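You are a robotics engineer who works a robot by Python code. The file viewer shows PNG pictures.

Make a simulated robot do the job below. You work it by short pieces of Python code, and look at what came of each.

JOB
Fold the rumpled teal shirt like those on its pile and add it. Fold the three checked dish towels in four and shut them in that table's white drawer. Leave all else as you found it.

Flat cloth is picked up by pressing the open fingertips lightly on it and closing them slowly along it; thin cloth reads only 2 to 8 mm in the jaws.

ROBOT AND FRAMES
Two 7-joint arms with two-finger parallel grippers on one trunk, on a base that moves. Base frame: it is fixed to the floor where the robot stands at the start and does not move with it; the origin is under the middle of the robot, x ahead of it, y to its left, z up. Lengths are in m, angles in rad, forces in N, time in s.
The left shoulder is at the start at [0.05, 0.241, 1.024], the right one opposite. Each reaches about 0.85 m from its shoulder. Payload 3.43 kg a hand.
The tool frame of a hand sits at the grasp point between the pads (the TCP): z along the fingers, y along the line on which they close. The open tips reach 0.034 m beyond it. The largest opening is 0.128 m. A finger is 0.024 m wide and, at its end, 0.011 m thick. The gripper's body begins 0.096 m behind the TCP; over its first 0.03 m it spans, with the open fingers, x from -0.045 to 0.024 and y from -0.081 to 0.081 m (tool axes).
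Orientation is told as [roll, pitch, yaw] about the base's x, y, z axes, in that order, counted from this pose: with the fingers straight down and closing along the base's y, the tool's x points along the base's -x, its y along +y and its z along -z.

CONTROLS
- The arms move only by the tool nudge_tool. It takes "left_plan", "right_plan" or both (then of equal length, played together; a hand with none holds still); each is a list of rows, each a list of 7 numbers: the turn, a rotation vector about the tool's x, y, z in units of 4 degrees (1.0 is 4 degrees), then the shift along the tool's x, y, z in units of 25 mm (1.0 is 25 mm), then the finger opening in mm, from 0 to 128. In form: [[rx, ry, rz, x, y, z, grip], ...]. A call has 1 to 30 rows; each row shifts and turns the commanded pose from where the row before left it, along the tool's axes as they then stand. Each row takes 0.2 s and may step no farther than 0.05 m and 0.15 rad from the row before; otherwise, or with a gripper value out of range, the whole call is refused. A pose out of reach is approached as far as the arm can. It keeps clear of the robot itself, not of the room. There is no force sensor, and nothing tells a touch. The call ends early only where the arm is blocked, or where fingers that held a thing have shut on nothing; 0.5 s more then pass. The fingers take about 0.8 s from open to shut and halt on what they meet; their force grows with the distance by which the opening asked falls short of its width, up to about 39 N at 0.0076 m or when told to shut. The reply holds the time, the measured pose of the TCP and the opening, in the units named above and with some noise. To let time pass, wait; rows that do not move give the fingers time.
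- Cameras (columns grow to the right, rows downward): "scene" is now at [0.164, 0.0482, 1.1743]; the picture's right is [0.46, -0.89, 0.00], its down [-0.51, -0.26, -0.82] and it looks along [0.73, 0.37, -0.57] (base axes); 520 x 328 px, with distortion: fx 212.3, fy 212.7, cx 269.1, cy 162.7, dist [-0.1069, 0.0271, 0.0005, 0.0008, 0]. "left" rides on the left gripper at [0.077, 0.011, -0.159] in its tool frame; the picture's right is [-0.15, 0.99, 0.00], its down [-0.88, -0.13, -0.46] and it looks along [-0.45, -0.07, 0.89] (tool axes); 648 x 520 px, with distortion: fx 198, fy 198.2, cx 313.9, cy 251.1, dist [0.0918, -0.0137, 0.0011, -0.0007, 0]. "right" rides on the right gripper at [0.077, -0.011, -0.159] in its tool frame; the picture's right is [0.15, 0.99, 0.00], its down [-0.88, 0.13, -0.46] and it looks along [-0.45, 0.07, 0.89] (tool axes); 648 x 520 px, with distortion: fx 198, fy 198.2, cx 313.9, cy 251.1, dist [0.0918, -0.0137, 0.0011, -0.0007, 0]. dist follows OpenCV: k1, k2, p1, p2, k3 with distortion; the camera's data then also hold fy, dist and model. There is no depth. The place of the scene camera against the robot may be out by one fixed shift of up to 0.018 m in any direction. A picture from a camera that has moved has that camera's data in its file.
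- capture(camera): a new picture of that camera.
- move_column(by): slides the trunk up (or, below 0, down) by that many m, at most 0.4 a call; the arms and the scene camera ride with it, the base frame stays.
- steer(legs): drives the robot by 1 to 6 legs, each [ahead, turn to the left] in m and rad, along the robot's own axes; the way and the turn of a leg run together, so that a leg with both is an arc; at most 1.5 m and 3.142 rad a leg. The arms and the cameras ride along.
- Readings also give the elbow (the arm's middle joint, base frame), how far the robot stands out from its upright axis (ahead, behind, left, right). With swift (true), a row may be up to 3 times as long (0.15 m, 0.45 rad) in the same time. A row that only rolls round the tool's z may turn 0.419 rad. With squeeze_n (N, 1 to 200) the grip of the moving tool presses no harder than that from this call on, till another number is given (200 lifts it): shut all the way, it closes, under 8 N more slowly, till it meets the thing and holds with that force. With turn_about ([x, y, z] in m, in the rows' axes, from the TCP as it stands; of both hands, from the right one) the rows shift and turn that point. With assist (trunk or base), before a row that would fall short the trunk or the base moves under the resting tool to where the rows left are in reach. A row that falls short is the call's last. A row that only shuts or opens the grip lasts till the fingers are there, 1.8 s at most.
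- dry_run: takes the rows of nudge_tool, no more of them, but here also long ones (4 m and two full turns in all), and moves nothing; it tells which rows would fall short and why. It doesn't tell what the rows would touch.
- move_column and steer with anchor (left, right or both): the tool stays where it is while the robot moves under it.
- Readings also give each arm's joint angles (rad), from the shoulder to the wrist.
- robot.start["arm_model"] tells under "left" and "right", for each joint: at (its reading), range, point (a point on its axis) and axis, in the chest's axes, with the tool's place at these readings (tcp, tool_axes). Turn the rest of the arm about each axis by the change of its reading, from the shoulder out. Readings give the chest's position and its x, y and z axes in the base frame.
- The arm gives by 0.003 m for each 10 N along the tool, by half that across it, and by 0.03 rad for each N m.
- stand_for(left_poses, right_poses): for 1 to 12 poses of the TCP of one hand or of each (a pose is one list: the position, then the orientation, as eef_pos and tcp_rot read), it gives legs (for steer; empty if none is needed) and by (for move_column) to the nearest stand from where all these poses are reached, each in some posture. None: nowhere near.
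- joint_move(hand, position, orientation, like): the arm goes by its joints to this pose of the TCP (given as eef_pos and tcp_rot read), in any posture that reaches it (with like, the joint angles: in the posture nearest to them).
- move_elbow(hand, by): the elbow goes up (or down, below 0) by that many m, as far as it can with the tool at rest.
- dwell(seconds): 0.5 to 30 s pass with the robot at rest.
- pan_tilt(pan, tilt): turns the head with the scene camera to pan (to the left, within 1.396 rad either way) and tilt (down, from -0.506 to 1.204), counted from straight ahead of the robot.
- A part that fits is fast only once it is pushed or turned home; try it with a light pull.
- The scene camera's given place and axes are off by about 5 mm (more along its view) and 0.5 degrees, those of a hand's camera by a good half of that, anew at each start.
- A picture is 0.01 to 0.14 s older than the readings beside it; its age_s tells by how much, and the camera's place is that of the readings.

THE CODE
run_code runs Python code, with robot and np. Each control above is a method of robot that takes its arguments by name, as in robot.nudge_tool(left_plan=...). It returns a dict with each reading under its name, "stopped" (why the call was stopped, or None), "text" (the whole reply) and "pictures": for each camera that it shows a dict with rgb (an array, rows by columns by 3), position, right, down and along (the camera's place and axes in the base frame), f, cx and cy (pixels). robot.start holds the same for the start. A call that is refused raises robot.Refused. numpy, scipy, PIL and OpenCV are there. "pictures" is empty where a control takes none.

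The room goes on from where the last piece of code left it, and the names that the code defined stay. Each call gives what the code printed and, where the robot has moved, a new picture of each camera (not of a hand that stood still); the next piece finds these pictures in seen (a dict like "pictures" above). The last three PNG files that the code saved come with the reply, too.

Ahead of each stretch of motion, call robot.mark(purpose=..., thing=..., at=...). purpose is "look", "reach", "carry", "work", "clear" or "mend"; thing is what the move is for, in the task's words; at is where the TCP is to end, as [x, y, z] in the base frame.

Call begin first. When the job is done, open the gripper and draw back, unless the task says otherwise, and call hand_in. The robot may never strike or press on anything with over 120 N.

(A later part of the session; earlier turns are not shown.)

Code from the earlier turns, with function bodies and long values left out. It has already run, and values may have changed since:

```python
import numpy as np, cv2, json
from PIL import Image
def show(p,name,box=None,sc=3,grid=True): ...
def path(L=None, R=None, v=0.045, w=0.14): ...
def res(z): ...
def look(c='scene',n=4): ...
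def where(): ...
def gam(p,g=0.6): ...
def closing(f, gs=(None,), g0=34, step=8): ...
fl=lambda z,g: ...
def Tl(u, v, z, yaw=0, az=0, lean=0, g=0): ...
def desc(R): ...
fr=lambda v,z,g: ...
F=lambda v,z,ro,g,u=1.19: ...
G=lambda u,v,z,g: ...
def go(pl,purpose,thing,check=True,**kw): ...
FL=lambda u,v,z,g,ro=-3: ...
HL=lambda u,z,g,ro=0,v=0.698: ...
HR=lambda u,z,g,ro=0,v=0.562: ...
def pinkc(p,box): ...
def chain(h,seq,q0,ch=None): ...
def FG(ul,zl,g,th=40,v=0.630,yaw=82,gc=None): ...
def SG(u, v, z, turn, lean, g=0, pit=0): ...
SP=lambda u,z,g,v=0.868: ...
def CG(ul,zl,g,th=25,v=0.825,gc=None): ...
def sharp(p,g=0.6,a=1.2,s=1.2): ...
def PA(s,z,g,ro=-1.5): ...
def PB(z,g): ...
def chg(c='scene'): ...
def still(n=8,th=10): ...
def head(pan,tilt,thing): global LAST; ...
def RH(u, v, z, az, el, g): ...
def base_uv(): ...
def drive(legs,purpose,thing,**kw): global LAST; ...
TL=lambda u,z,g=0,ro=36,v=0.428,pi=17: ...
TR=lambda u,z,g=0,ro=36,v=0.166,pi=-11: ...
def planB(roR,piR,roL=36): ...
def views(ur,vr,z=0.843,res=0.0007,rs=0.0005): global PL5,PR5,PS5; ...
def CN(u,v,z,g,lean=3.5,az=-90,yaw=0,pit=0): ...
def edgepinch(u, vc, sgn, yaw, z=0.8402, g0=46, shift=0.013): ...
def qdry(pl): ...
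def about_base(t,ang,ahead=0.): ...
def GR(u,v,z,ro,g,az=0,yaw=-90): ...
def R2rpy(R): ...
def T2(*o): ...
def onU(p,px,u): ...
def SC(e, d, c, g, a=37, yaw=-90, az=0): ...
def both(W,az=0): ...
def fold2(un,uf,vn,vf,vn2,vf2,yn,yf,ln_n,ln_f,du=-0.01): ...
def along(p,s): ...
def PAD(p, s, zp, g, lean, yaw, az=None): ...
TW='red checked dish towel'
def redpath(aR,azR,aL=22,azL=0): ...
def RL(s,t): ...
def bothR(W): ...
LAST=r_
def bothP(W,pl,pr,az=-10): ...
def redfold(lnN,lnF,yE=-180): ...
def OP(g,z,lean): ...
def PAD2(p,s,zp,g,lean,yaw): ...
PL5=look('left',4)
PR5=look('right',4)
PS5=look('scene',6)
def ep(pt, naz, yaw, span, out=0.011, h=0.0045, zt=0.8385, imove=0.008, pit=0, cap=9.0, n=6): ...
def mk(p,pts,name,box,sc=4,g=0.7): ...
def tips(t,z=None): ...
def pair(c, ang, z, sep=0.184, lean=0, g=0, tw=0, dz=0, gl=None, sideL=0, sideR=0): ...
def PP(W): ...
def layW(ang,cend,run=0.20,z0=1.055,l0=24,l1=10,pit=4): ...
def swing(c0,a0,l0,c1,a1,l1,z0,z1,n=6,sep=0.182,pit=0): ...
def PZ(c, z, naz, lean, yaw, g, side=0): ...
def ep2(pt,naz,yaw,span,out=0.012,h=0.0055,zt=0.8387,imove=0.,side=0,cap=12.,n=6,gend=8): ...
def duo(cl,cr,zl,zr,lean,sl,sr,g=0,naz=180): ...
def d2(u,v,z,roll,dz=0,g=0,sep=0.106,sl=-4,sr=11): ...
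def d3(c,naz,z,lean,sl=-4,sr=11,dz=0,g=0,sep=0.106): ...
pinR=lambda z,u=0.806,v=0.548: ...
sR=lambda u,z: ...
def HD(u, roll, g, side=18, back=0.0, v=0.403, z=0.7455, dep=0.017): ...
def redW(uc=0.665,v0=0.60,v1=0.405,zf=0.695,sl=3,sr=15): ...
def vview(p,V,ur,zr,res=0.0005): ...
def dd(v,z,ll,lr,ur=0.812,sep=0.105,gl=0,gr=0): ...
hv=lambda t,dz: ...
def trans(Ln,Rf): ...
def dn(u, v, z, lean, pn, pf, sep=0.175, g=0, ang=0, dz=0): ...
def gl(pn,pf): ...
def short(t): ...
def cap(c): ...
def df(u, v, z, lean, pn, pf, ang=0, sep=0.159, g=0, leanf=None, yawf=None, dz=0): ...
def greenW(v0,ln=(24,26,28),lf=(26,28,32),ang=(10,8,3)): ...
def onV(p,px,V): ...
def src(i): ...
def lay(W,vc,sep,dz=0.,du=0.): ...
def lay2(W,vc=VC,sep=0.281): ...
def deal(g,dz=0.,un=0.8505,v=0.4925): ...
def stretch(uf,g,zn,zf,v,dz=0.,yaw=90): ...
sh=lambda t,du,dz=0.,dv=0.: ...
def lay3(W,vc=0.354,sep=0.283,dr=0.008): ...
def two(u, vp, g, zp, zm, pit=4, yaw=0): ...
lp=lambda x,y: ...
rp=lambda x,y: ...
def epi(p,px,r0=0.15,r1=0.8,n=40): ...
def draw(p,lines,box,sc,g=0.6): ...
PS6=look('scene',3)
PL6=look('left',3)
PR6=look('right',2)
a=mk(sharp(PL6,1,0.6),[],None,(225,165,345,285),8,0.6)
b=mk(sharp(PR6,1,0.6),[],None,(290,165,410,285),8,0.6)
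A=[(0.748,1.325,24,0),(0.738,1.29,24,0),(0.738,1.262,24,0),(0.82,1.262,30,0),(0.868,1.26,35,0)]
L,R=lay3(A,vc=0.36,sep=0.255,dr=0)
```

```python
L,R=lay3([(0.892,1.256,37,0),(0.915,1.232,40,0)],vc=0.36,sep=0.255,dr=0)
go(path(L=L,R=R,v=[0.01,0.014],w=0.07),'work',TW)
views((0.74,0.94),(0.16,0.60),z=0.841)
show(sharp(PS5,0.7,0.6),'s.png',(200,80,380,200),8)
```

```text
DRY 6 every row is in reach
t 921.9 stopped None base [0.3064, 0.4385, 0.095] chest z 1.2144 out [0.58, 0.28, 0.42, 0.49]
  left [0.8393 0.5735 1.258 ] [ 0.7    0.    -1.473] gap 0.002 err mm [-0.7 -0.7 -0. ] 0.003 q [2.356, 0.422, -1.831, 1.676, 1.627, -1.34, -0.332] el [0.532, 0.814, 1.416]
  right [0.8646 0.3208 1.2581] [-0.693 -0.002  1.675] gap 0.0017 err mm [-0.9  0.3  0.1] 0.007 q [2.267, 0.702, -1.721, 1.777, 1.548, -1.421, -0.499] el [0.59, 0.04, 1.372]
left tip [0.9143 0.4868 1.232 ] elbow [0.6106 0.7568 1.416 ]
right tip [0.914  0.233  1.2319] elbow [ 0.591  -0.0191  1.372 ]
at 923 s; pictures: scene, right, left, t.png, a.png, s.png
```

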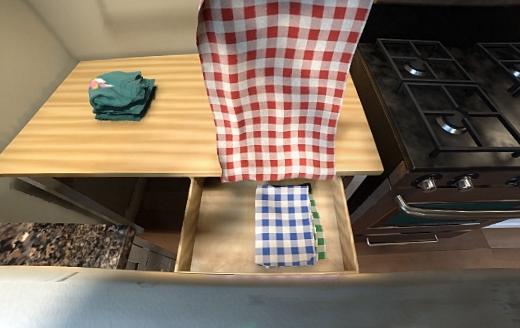

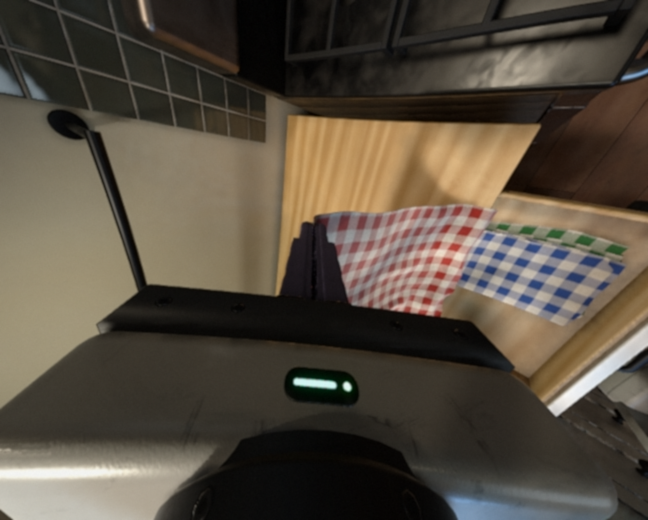

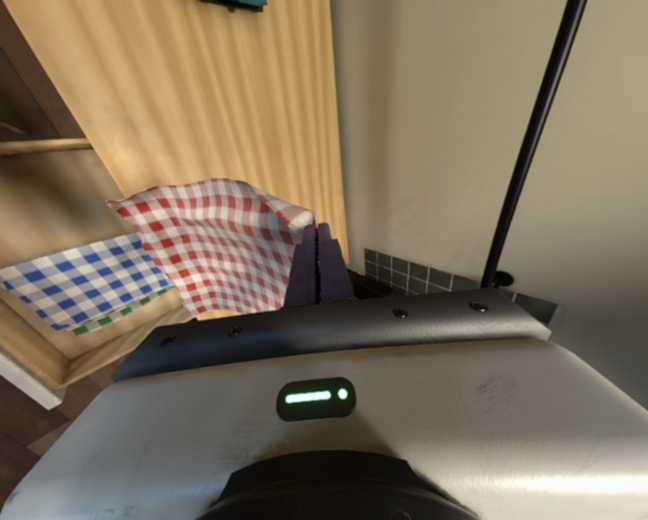

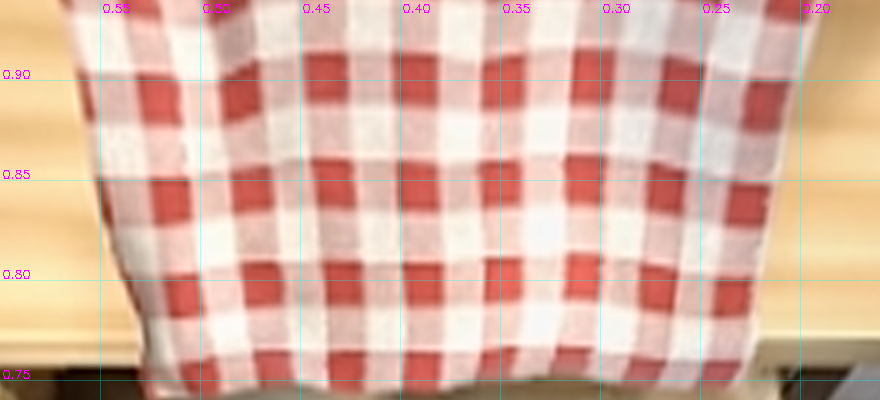

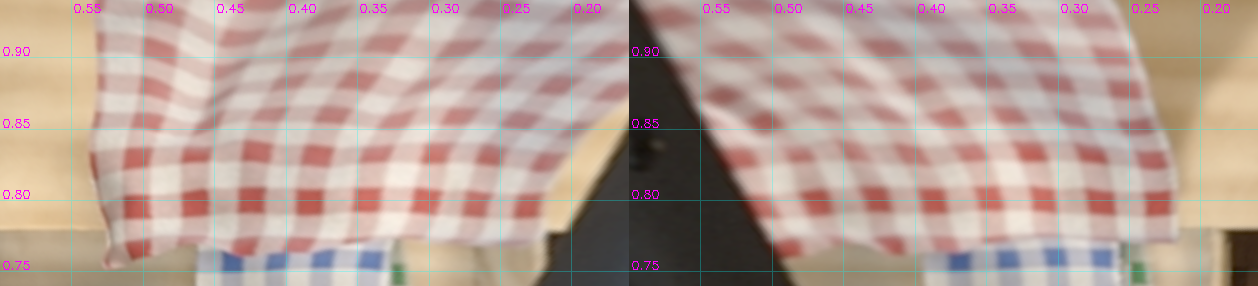

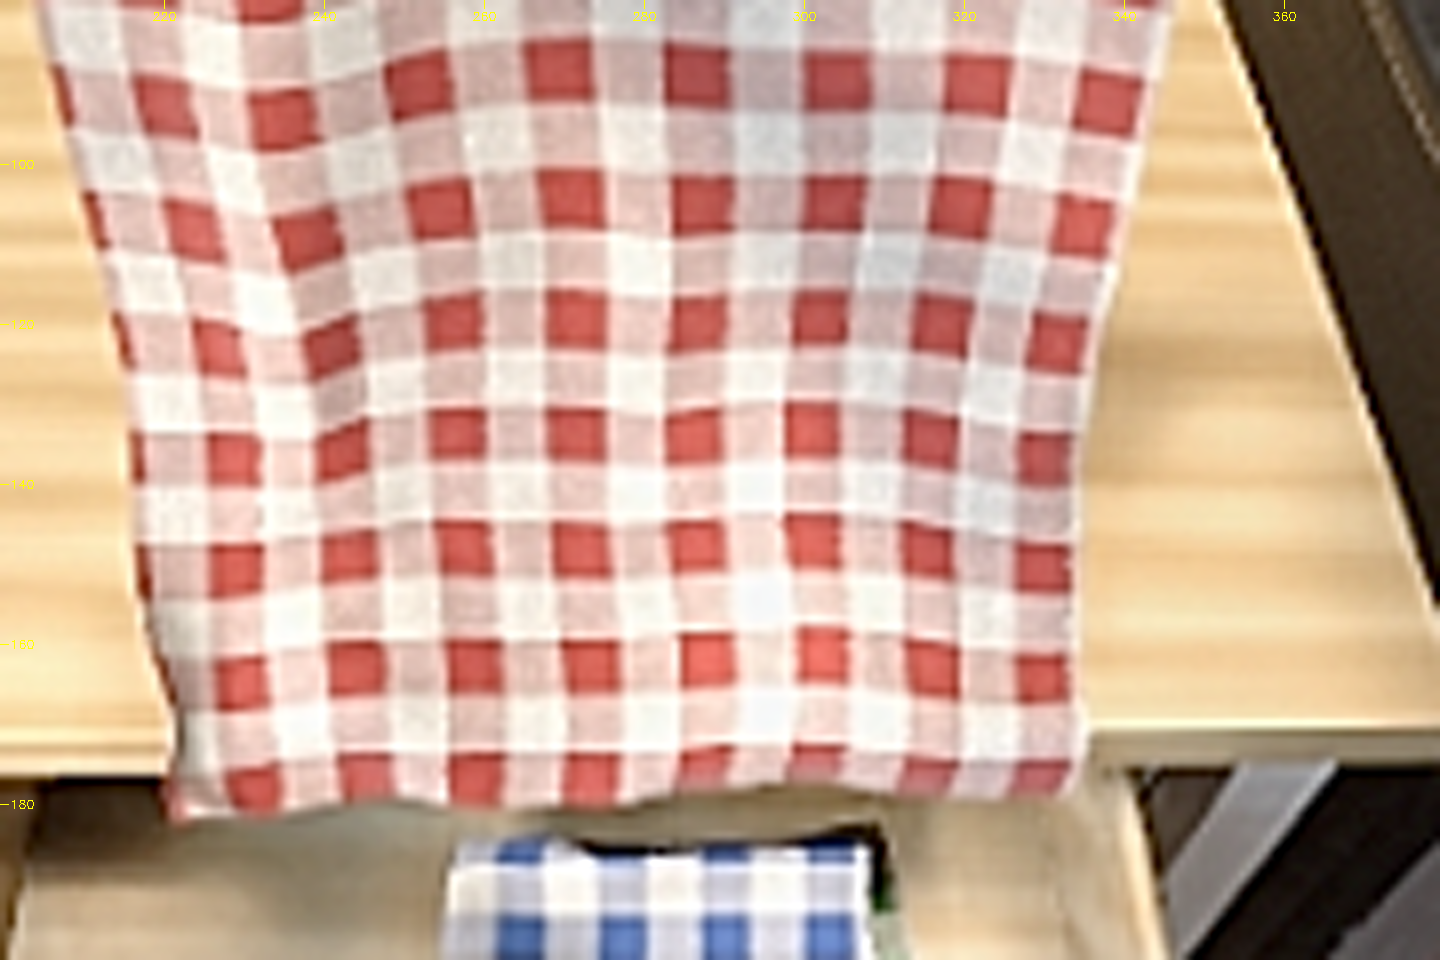

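```python
L,R=lay3([(0.935,1.245,42,0)],vc=0.36,sep=0.255,dr=0)
go(path(L=L,R=R,v=0.007,w=0.07),'work',TW)
views((0.74,0.94),(0.16,0.60),z=0.841)
```

```text
DRY 4 every row is in reach
t 924.2 stopped None base [0.3064, 0.4385, 0.095] chest z 1.2144 out [0.6, 0.28, 0.41, 0.48]
  left [0.8584 0.576  1.2706] [ 0.735  0.003 -1.468] gap 0.002 err mm [-0.6 -0.1  0.3] 0.005 q [2.346, 0.401, -1.831, 1.607, 1.597, -1.333, -0.368] el [0.536, 0.808, 1.416]
  right [0.8841 0.323  1.2706] [-0.731  0.002  1.67 ] gap 0.0017 err mm [-0.4  0.6  0.3] 0.003 q [2.258, 0.672, -1.717, 1.71, 1.513, -1.403, -0.527] el [0.595, 0.048, 1.374]
left tip [0.9344 0.4876 1.2454] elbow [0.614  0.7505 1.416 ]
right tip [0.9346 0.2331 1.2453] elbow [ 0.5968 -0.0116  1.374 ]
at 927 s; pictures: scene, right, left, t.png, a.png
```

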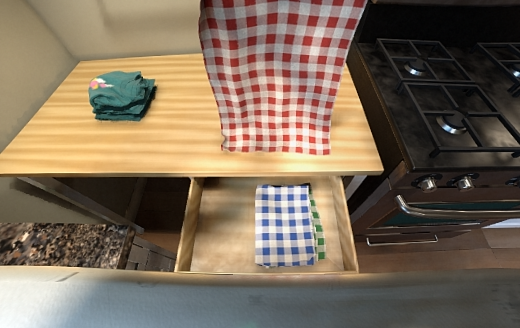

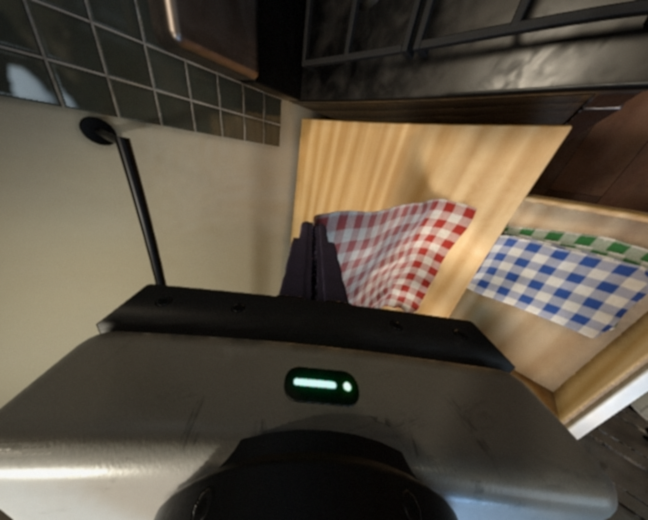

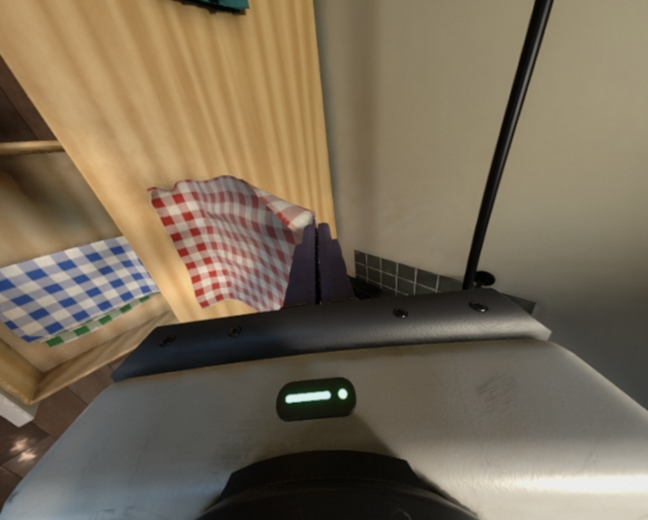

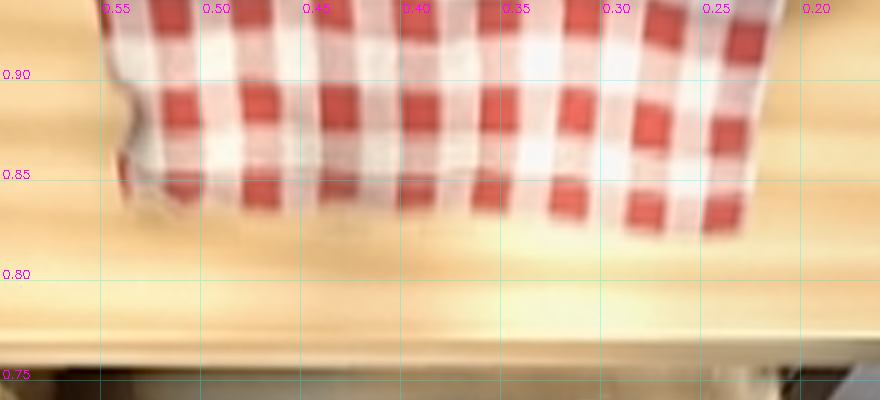

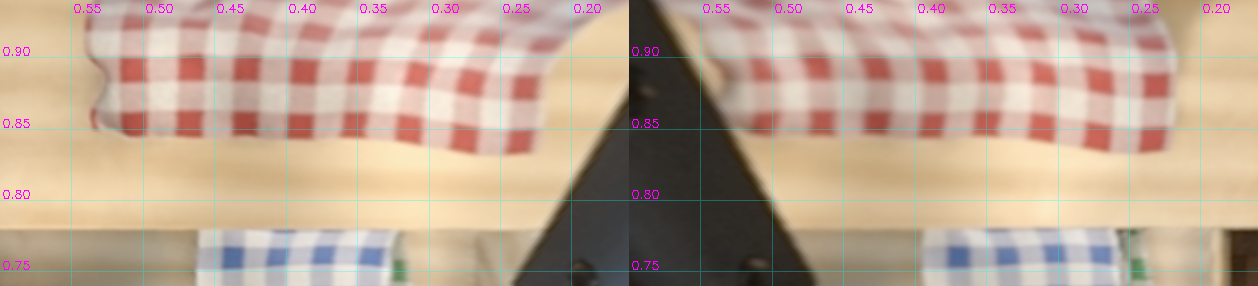

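```python
A=[(0.975,1.197,47,0.361,0.002),(1.018,1.153,52,0.361,0.003),(1.086,1.089,60,0.362,0.004),(1.146,1.031,66,0.362,0.005),(1.103,1.027,59,0.364,0.005),(1.03,1.013,49,0.368,0.005),(0.953,0.966,38,0.372,0.005),(0.902,0.907,31,0.375,0.005),(0.882,0.877,28,0.376,0.005)]
L=[GR(u+d,vc+0.1275,z,ro,0,-2) for u,z,ro,vc,d in A];R=[GR(u-d,vc-0.1275,z,ro,0,-2,90) for u,z,ro,vc,d in A]
go(path(L=L,R=R,v=[0.02,0.022,0.024,0.022,0.02,0.024,0.025,0.02,0.016],w=0.09),'work',TW)
views((0.80,1.12),(0.18,0.60),z=0.843)
a=mk(sharp(PL5,1,0.6),[],None,(260,140,440,290),5,0.6);b=mk(sharp(PR5,1,0.6),[],None,(190,150,370,300),5,0.6)
Image.fromarray(np.hstack([a,b])).save('b.png')
```

```text
DRY 32 every row is in reach
t 934.0 stopped None base [0.3064, 0.4385, 0.095] chest z 1.2134 out [0.55, 0.28, 0.42, 0.48]
  left [0.8167 0.5888 0.9078] [ 0.494  0.002 -1.508] gap 0.002 err mm [0.3 0.3 0.8] 0.006 q [1.799, 0.414, -2.169, 1.855, 1.065, -0.99, 0.07] el [0.608, 0.821, 1.268]
  right [0.8312 0.3344 0.9071] [-0.489 -0.002  1.637] gap 0.0017 err mm [-0.7  0.6  0.1] 0.002 q [1.689, 0.642, -2.042, 1.951, 0.976, -1.101, -0.01] el [0.653, 0.059, 1.235]
left tip [0.8875 0.5038 0.8779] elbow [0.6869 0.7562 1.268 ]
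right tip [0.8764 0.2493 0.8771] elbow [ 0.6556 -0.0065  1.235 ]
at 934 s; pictures: scene, right, left, t.png, a.png, b.png
```

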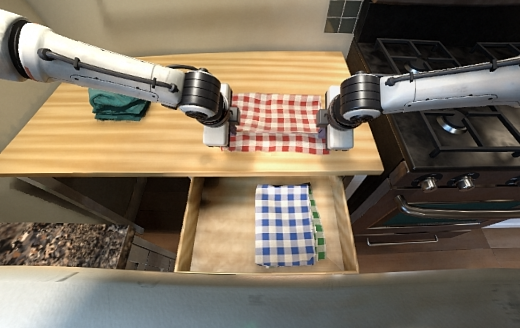

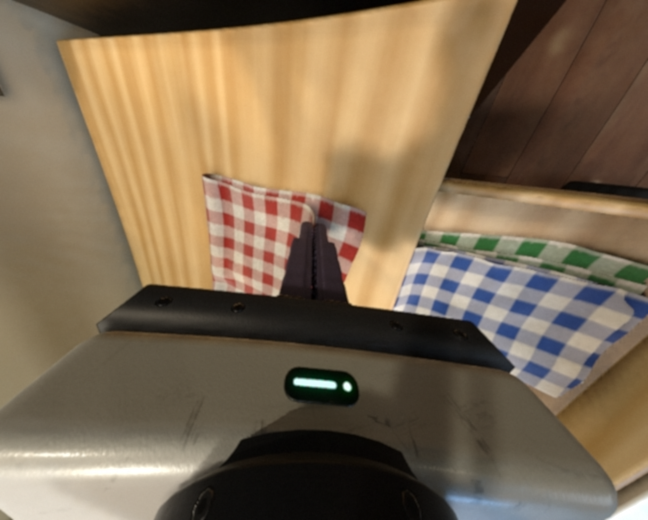

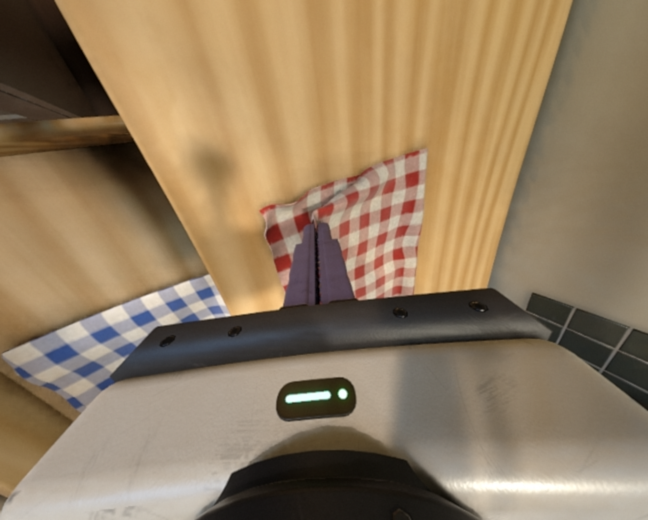

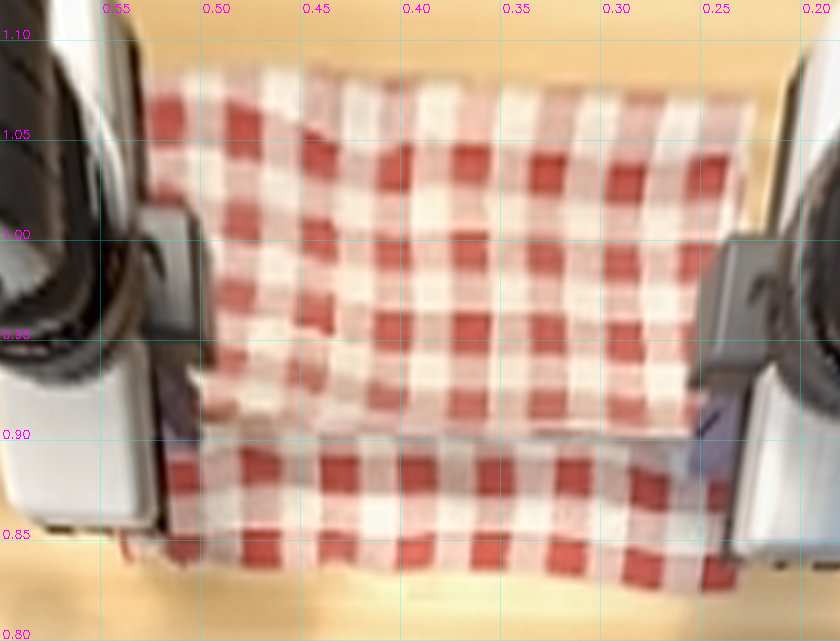

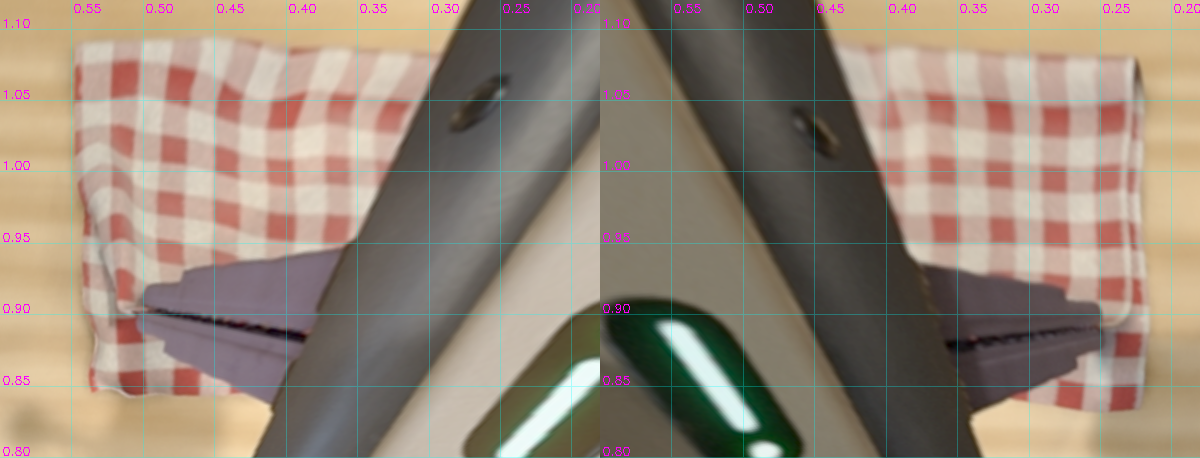

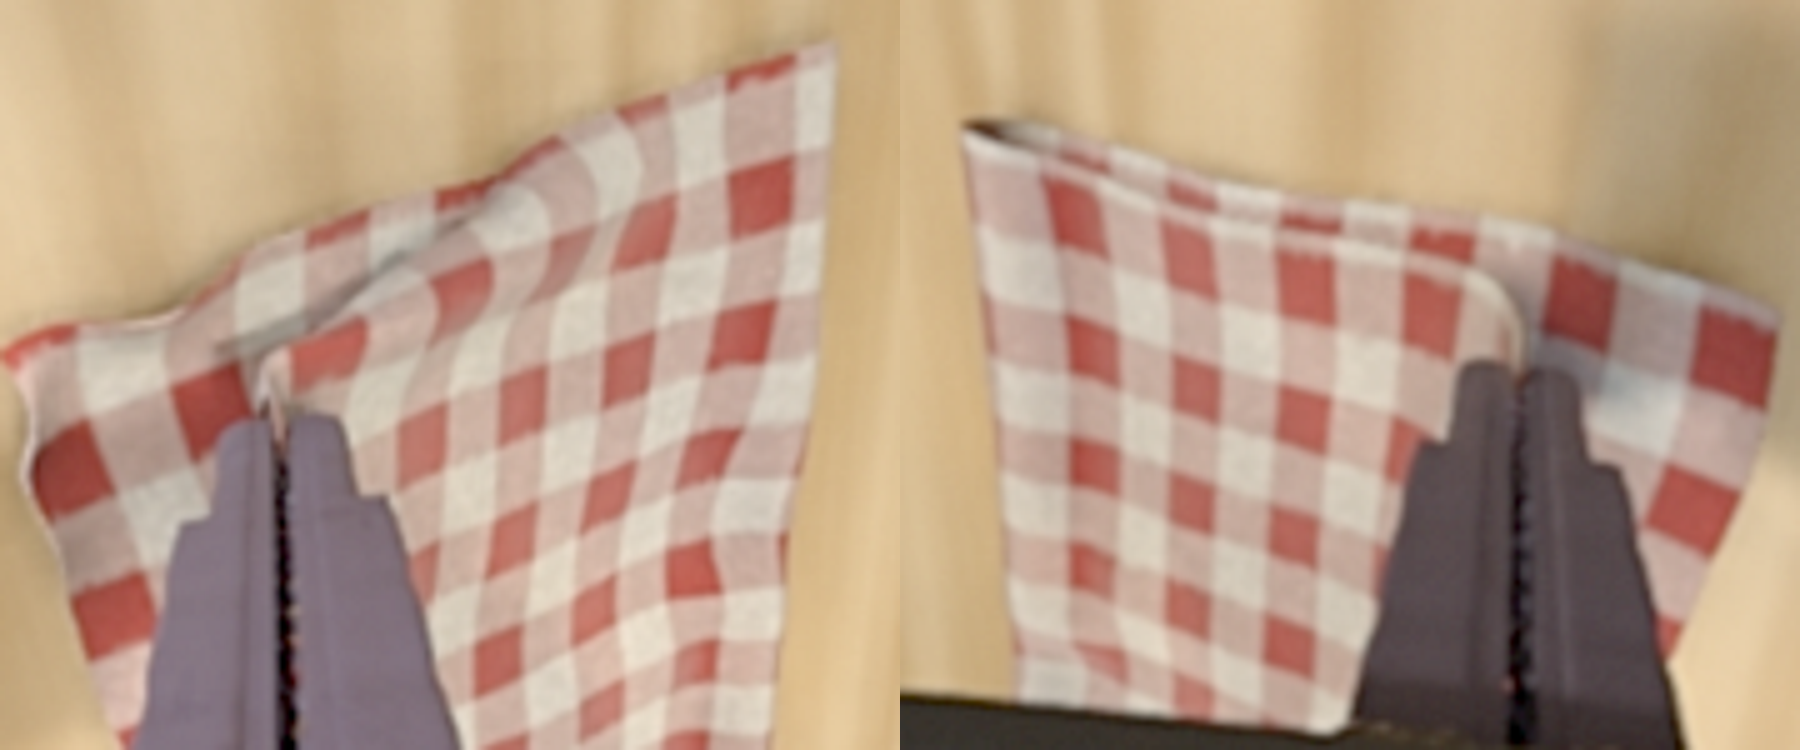

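```python
import inspect
where(); print(base_uv())
views((0.76,1.16),(0.12,0.62))
show(gam(PS5,0.8),'s.png',sc=2,grid=False)
```

```text
left tip [0.8875 0.5038 0.8779] elbow [0.6869 0.7562 1.268 ]
right tip [0.8764 0.2493 0.8771] elbow [ 0.6556 -0.0065  1.235 ]
[ 0.3486  0.4057 -0.005 ]
at 934 s; pictures: t.png, a.png, s.png
```

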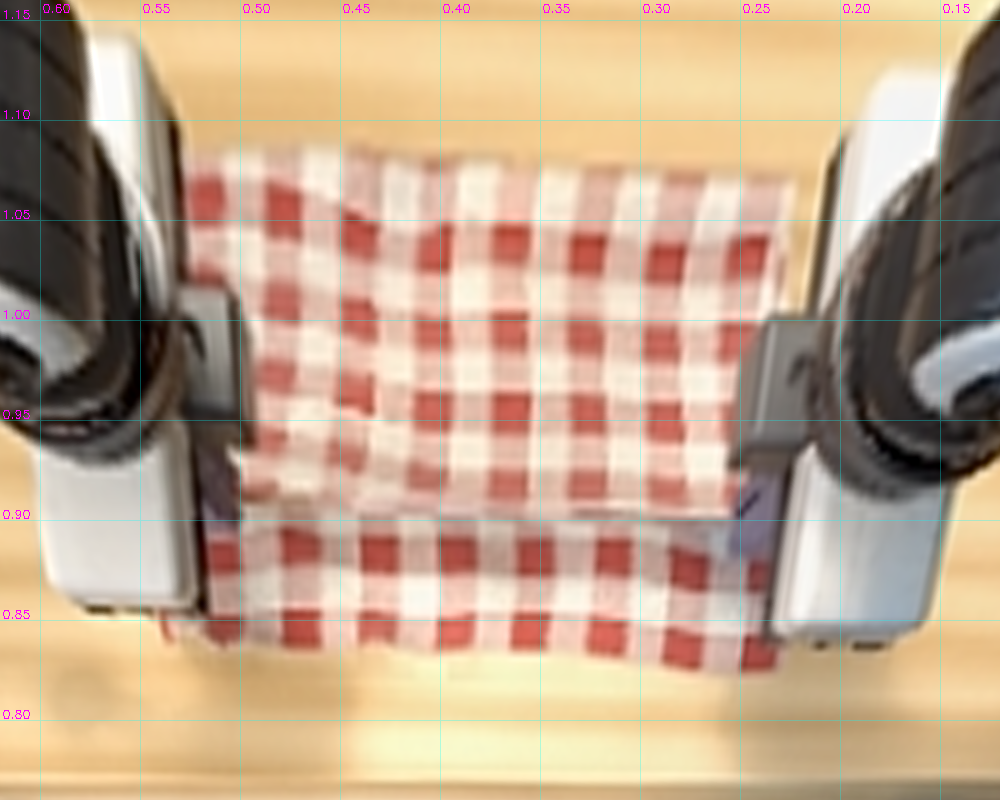

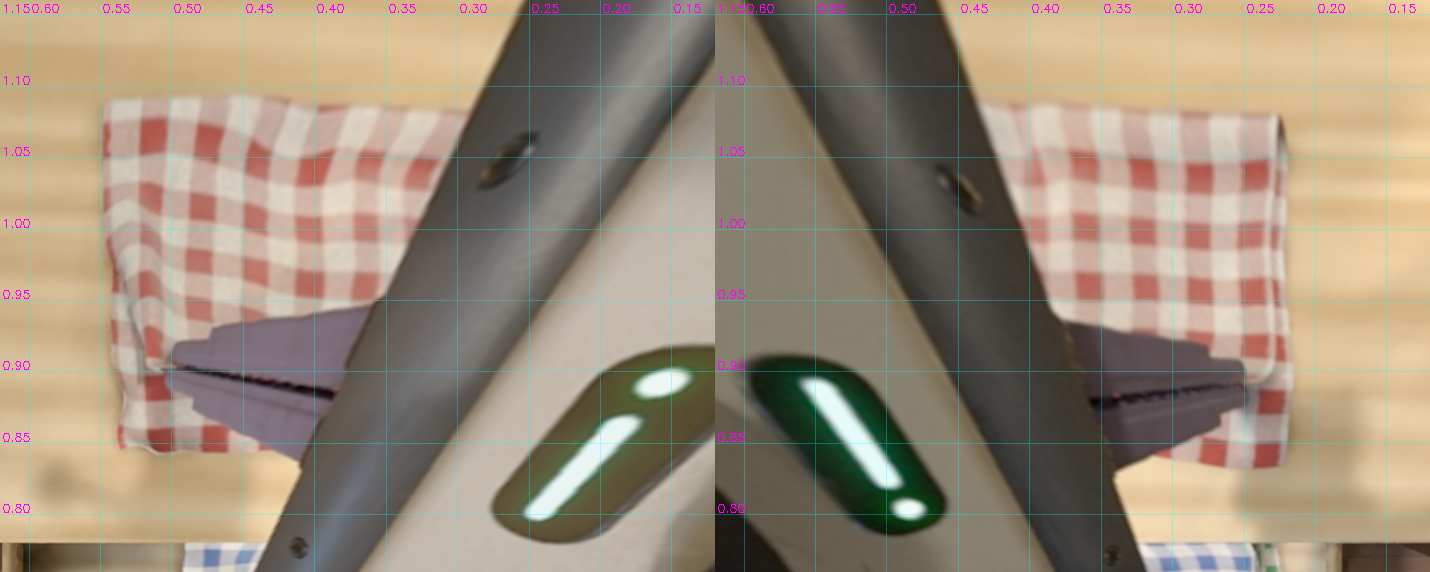

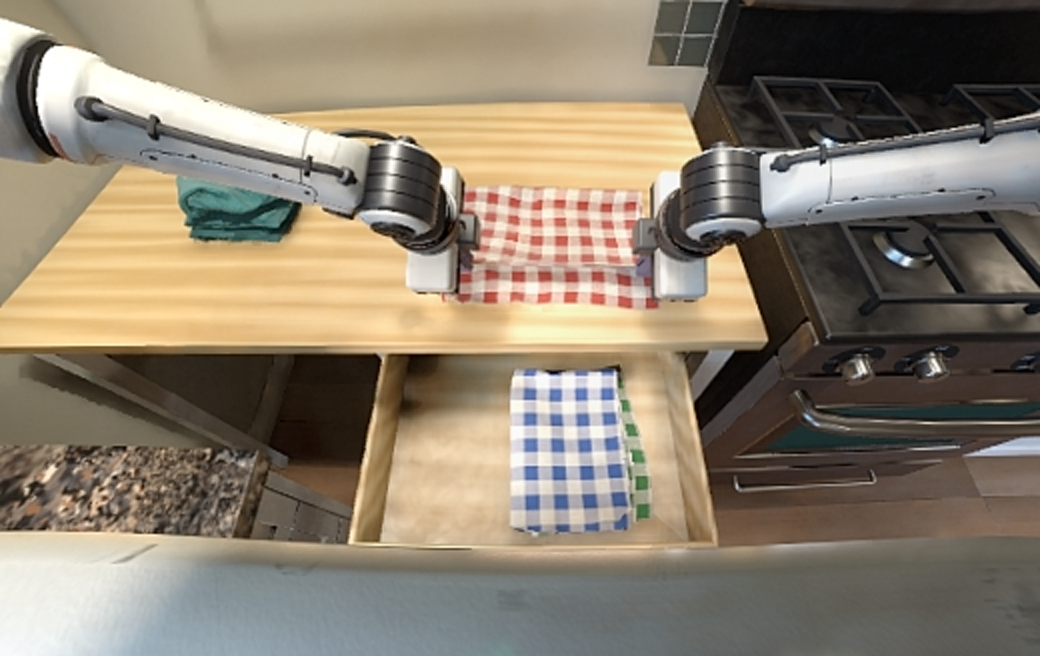

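```python
pl=path(L=[GR(0.873,0.499,0.859,30,0,-2)],R=[GR(0.862,0.2435,0.859,30,0,-2,90)],v=0.012)
go(pl,'work','red checked dish towel')
still()
views((0.76,1.16),(0.12,0.62))
print(LAST['left_gripper_mm'] if 'left_gripper_mm' in LAST else [k for k in LAST])
```

```text
DRY 3 every row is in reach
t 935.1 stopped None base [0.3064, 0.4385, 0.095] chest z 1.2143 out [0.54, 0.28, 0.41, 0.49]
  left [0.8023 0.5824 0.8886] [ 0.532  0.002 -1.51 ] gap 0.002 err mm [ 0.4 -0.2  0.2] 0.010 q [1.756, 0.393, -2.199, 1.906, 0.923, -1.011, 0.206] el [0.612, 0.816, 1.256]
  right [0.8159 0.328  0.8885] [-0.524 -0.007  1.639] gap 0.0017 err mm [-0.5  0.8  0.1] 0.008 q [1.639, 0.67, -2.072, 2.016, 0.833, -1.105, 0.086] el [0.65, 0.052, 1.222]
left tip [0.8737 0.4988 0.8593] elbow [0.6904 0.7508 1.256 ]
right tip [0.8616 0.2446 0.8591] elbow [ 0.6519 -0.0132  1.222 ]
still after 0 2.3
['stopped', 'text', 'time', 'left_eef_pos', 'left_tcp_rot', 'left_finger_gap', 'left_joint angles', 'left_elbow', 'right_eef_pos', 'right_tcp_rot', 'right_finger_gap', 'right_joint angles', 'right_elbow', "left joints allow a turn about the tool's z of", "right joints allow a turn about the tool's z of", 'trunk travel left (down, up)', 'robot x, y, heading', 'stands out', 'chest position', 'chest axes', 'head pan, tilt', 'pictures']
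at 935 s; pictures: scene, right, left, t.png, a.png
```

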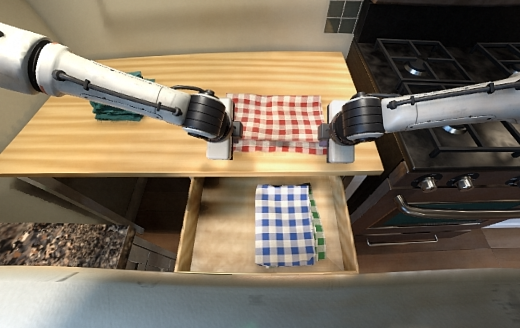

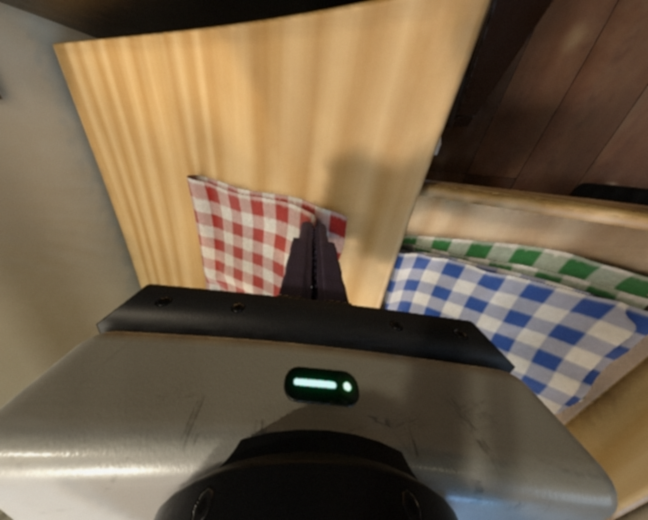

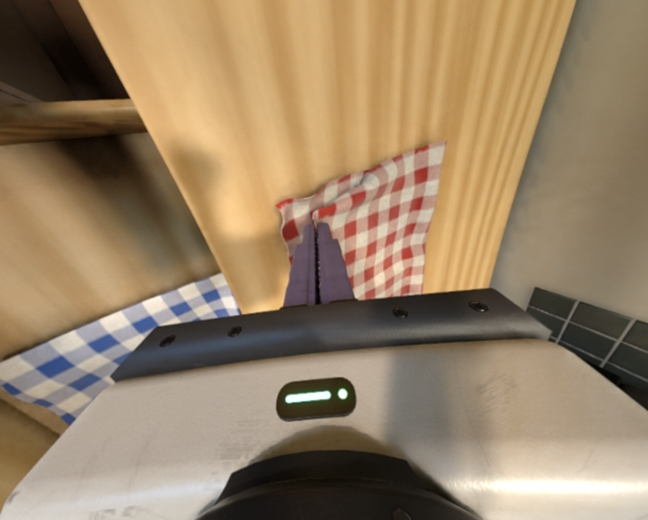

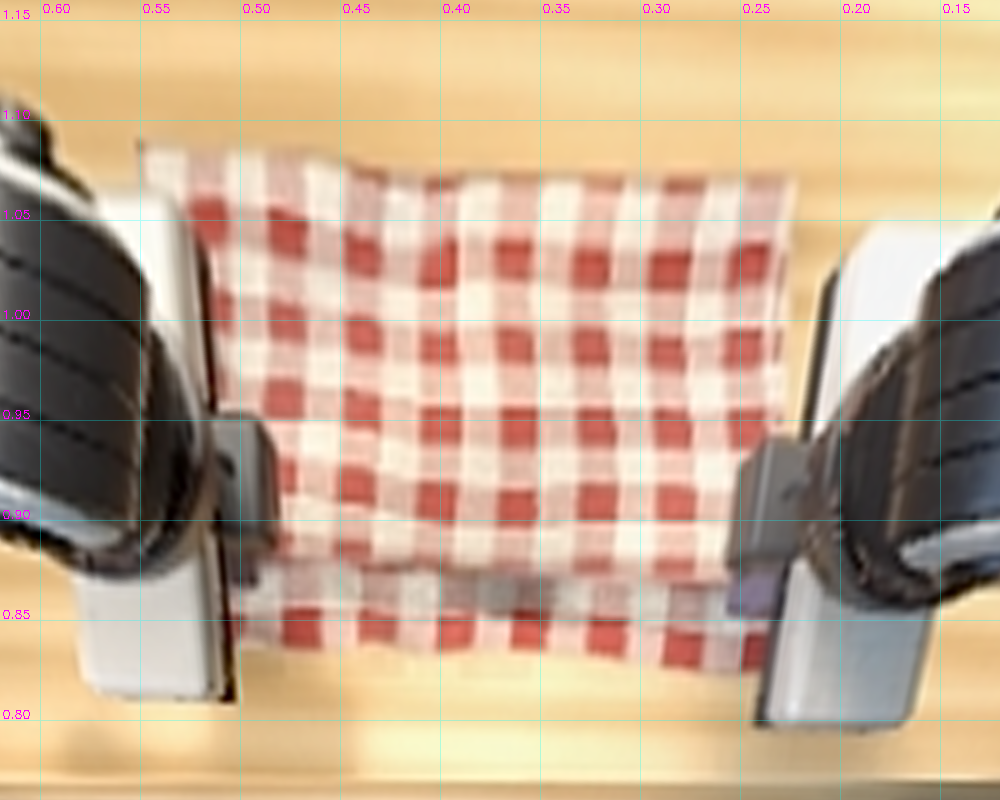

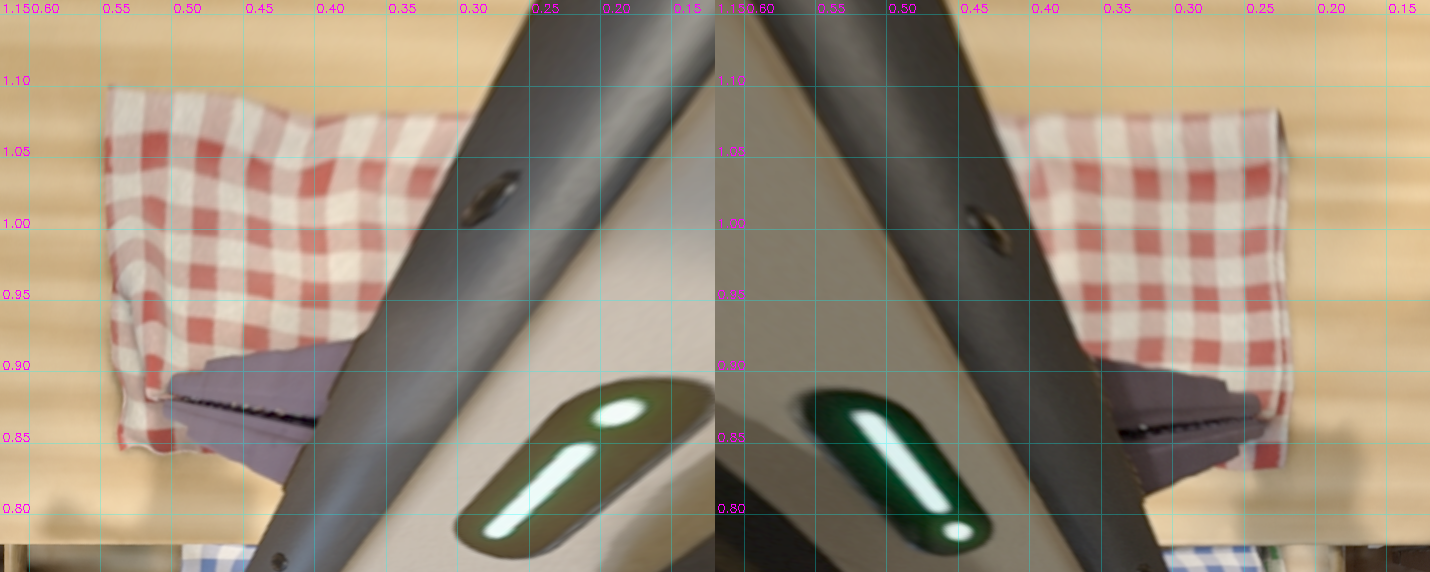

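```python
PL=look('left',6);PR=look('right',6)
show(sharp(PL),'l.png',box=(260,130,460,300),sc=6,grid=False)
show(sharp(PR),'r.png',box=(180,160,380,310),sc=6,grid=False)
```

```text
at 935 s; pictures: l.png, r.png
```

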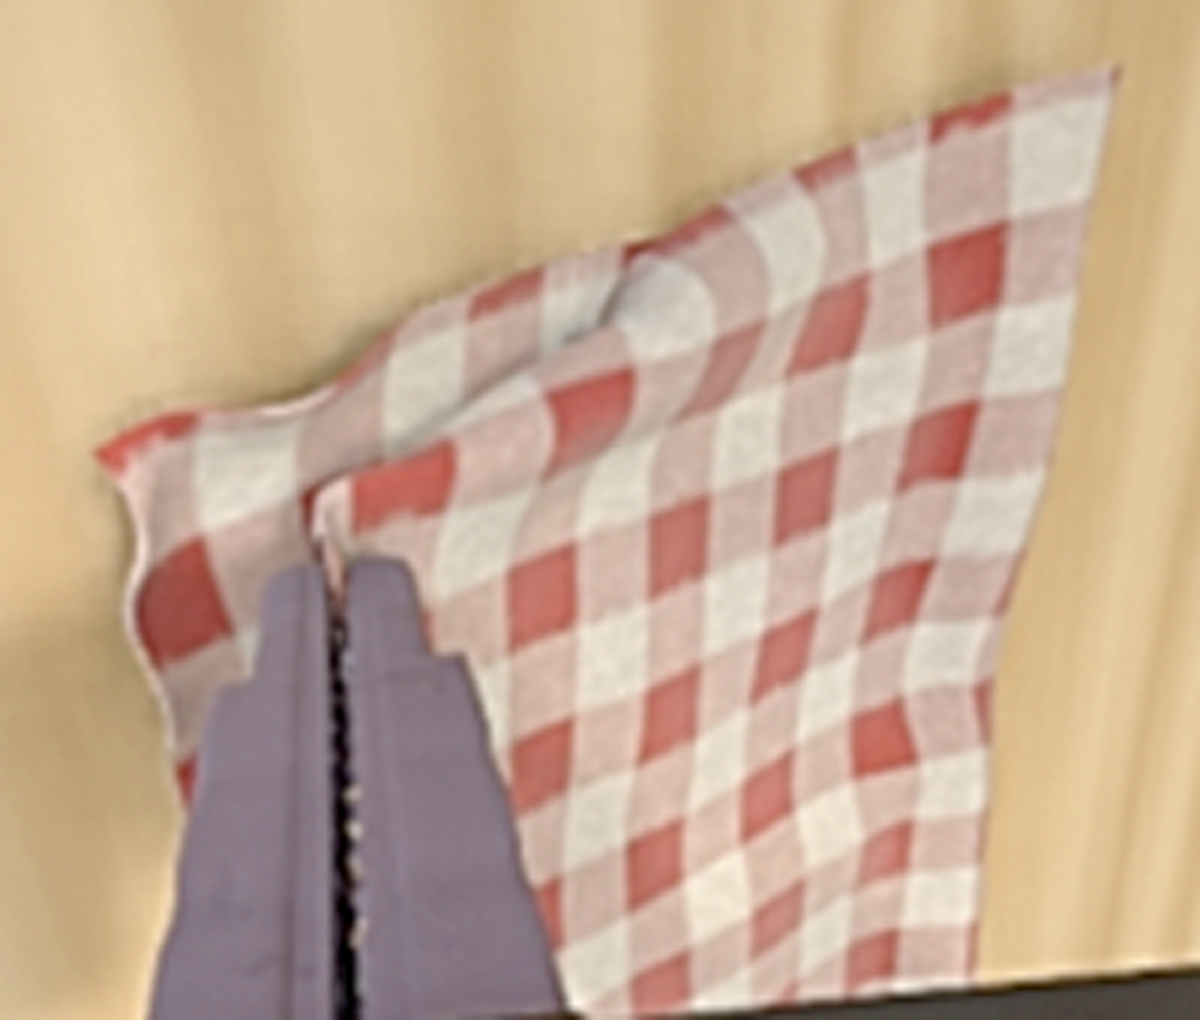

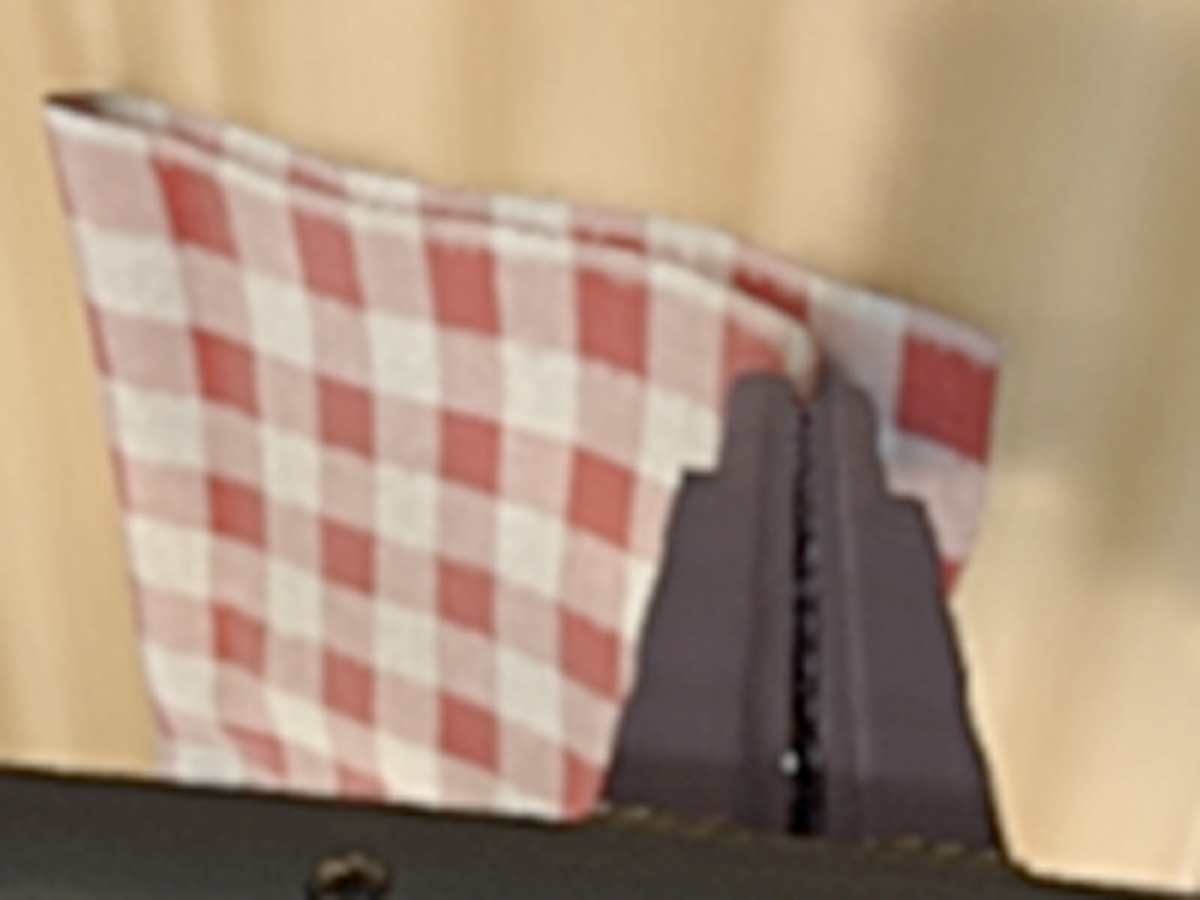

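```python
uL,uR,vL,vR=0.871,0.860,0.499,0.2435
W=[(0,0.851,30,0),(-0.009,0.853,24,14),(-0.023,0.854,17,20),(-0.036,0.862,14,28),(-0.036,0.895,10,36)]
pl=path(L=[GR(uL+d,vL,z,ro,g,-2) for d,z,ro,g in W],R=[GR(uR+d,vR,z,ro,g,-2,90) for d,z,ro,g in W],v=[0.008,0.005,0.008,0.01,0.02],w=0.06)
go(pl,'clear','red checked dish towel')
still()
views((0.76,1.16),(0.12,0.62))
```

```text
DRY 11 every row is in reach
t 937.8 stopped None base [0.3064, 0.4385, 0.095] chest z 1.2148 out [0.53, 0.28, 0.42, 0.48]
  left [0.7756 0.5793 0.9288] [ 0.176 -0.004 -1.505] gap 0.0357 err mm [ 0.5 -0.2  0.3] 0.004 q [1.836, 0.414, -2.075, 1.766, 1.566, -1.087, -0.269] el [0.605, 0.821, 1.282]
  right [0.7891 0.3243 0.929 ] [-0.175  0.     1.635] gap 0.0357 err mm [-0.6  0.1  0.5] 0.001 q [1.759, 0.661, -1.979, 1.89, 1.449, -1.194, -0.291] el [0.648, 0.054, 1.255]
left tip [0.8355 0.4986 0.8953] elbow [0.6839 0.7565 1.282 ]
right tip [0.8234 0.2437 0.8955] elbow [ 0.6502 -0.011   1.255 ]
still after 0 2.2
at 938 s; pictures: scene, right, left, t.png, a.png
```

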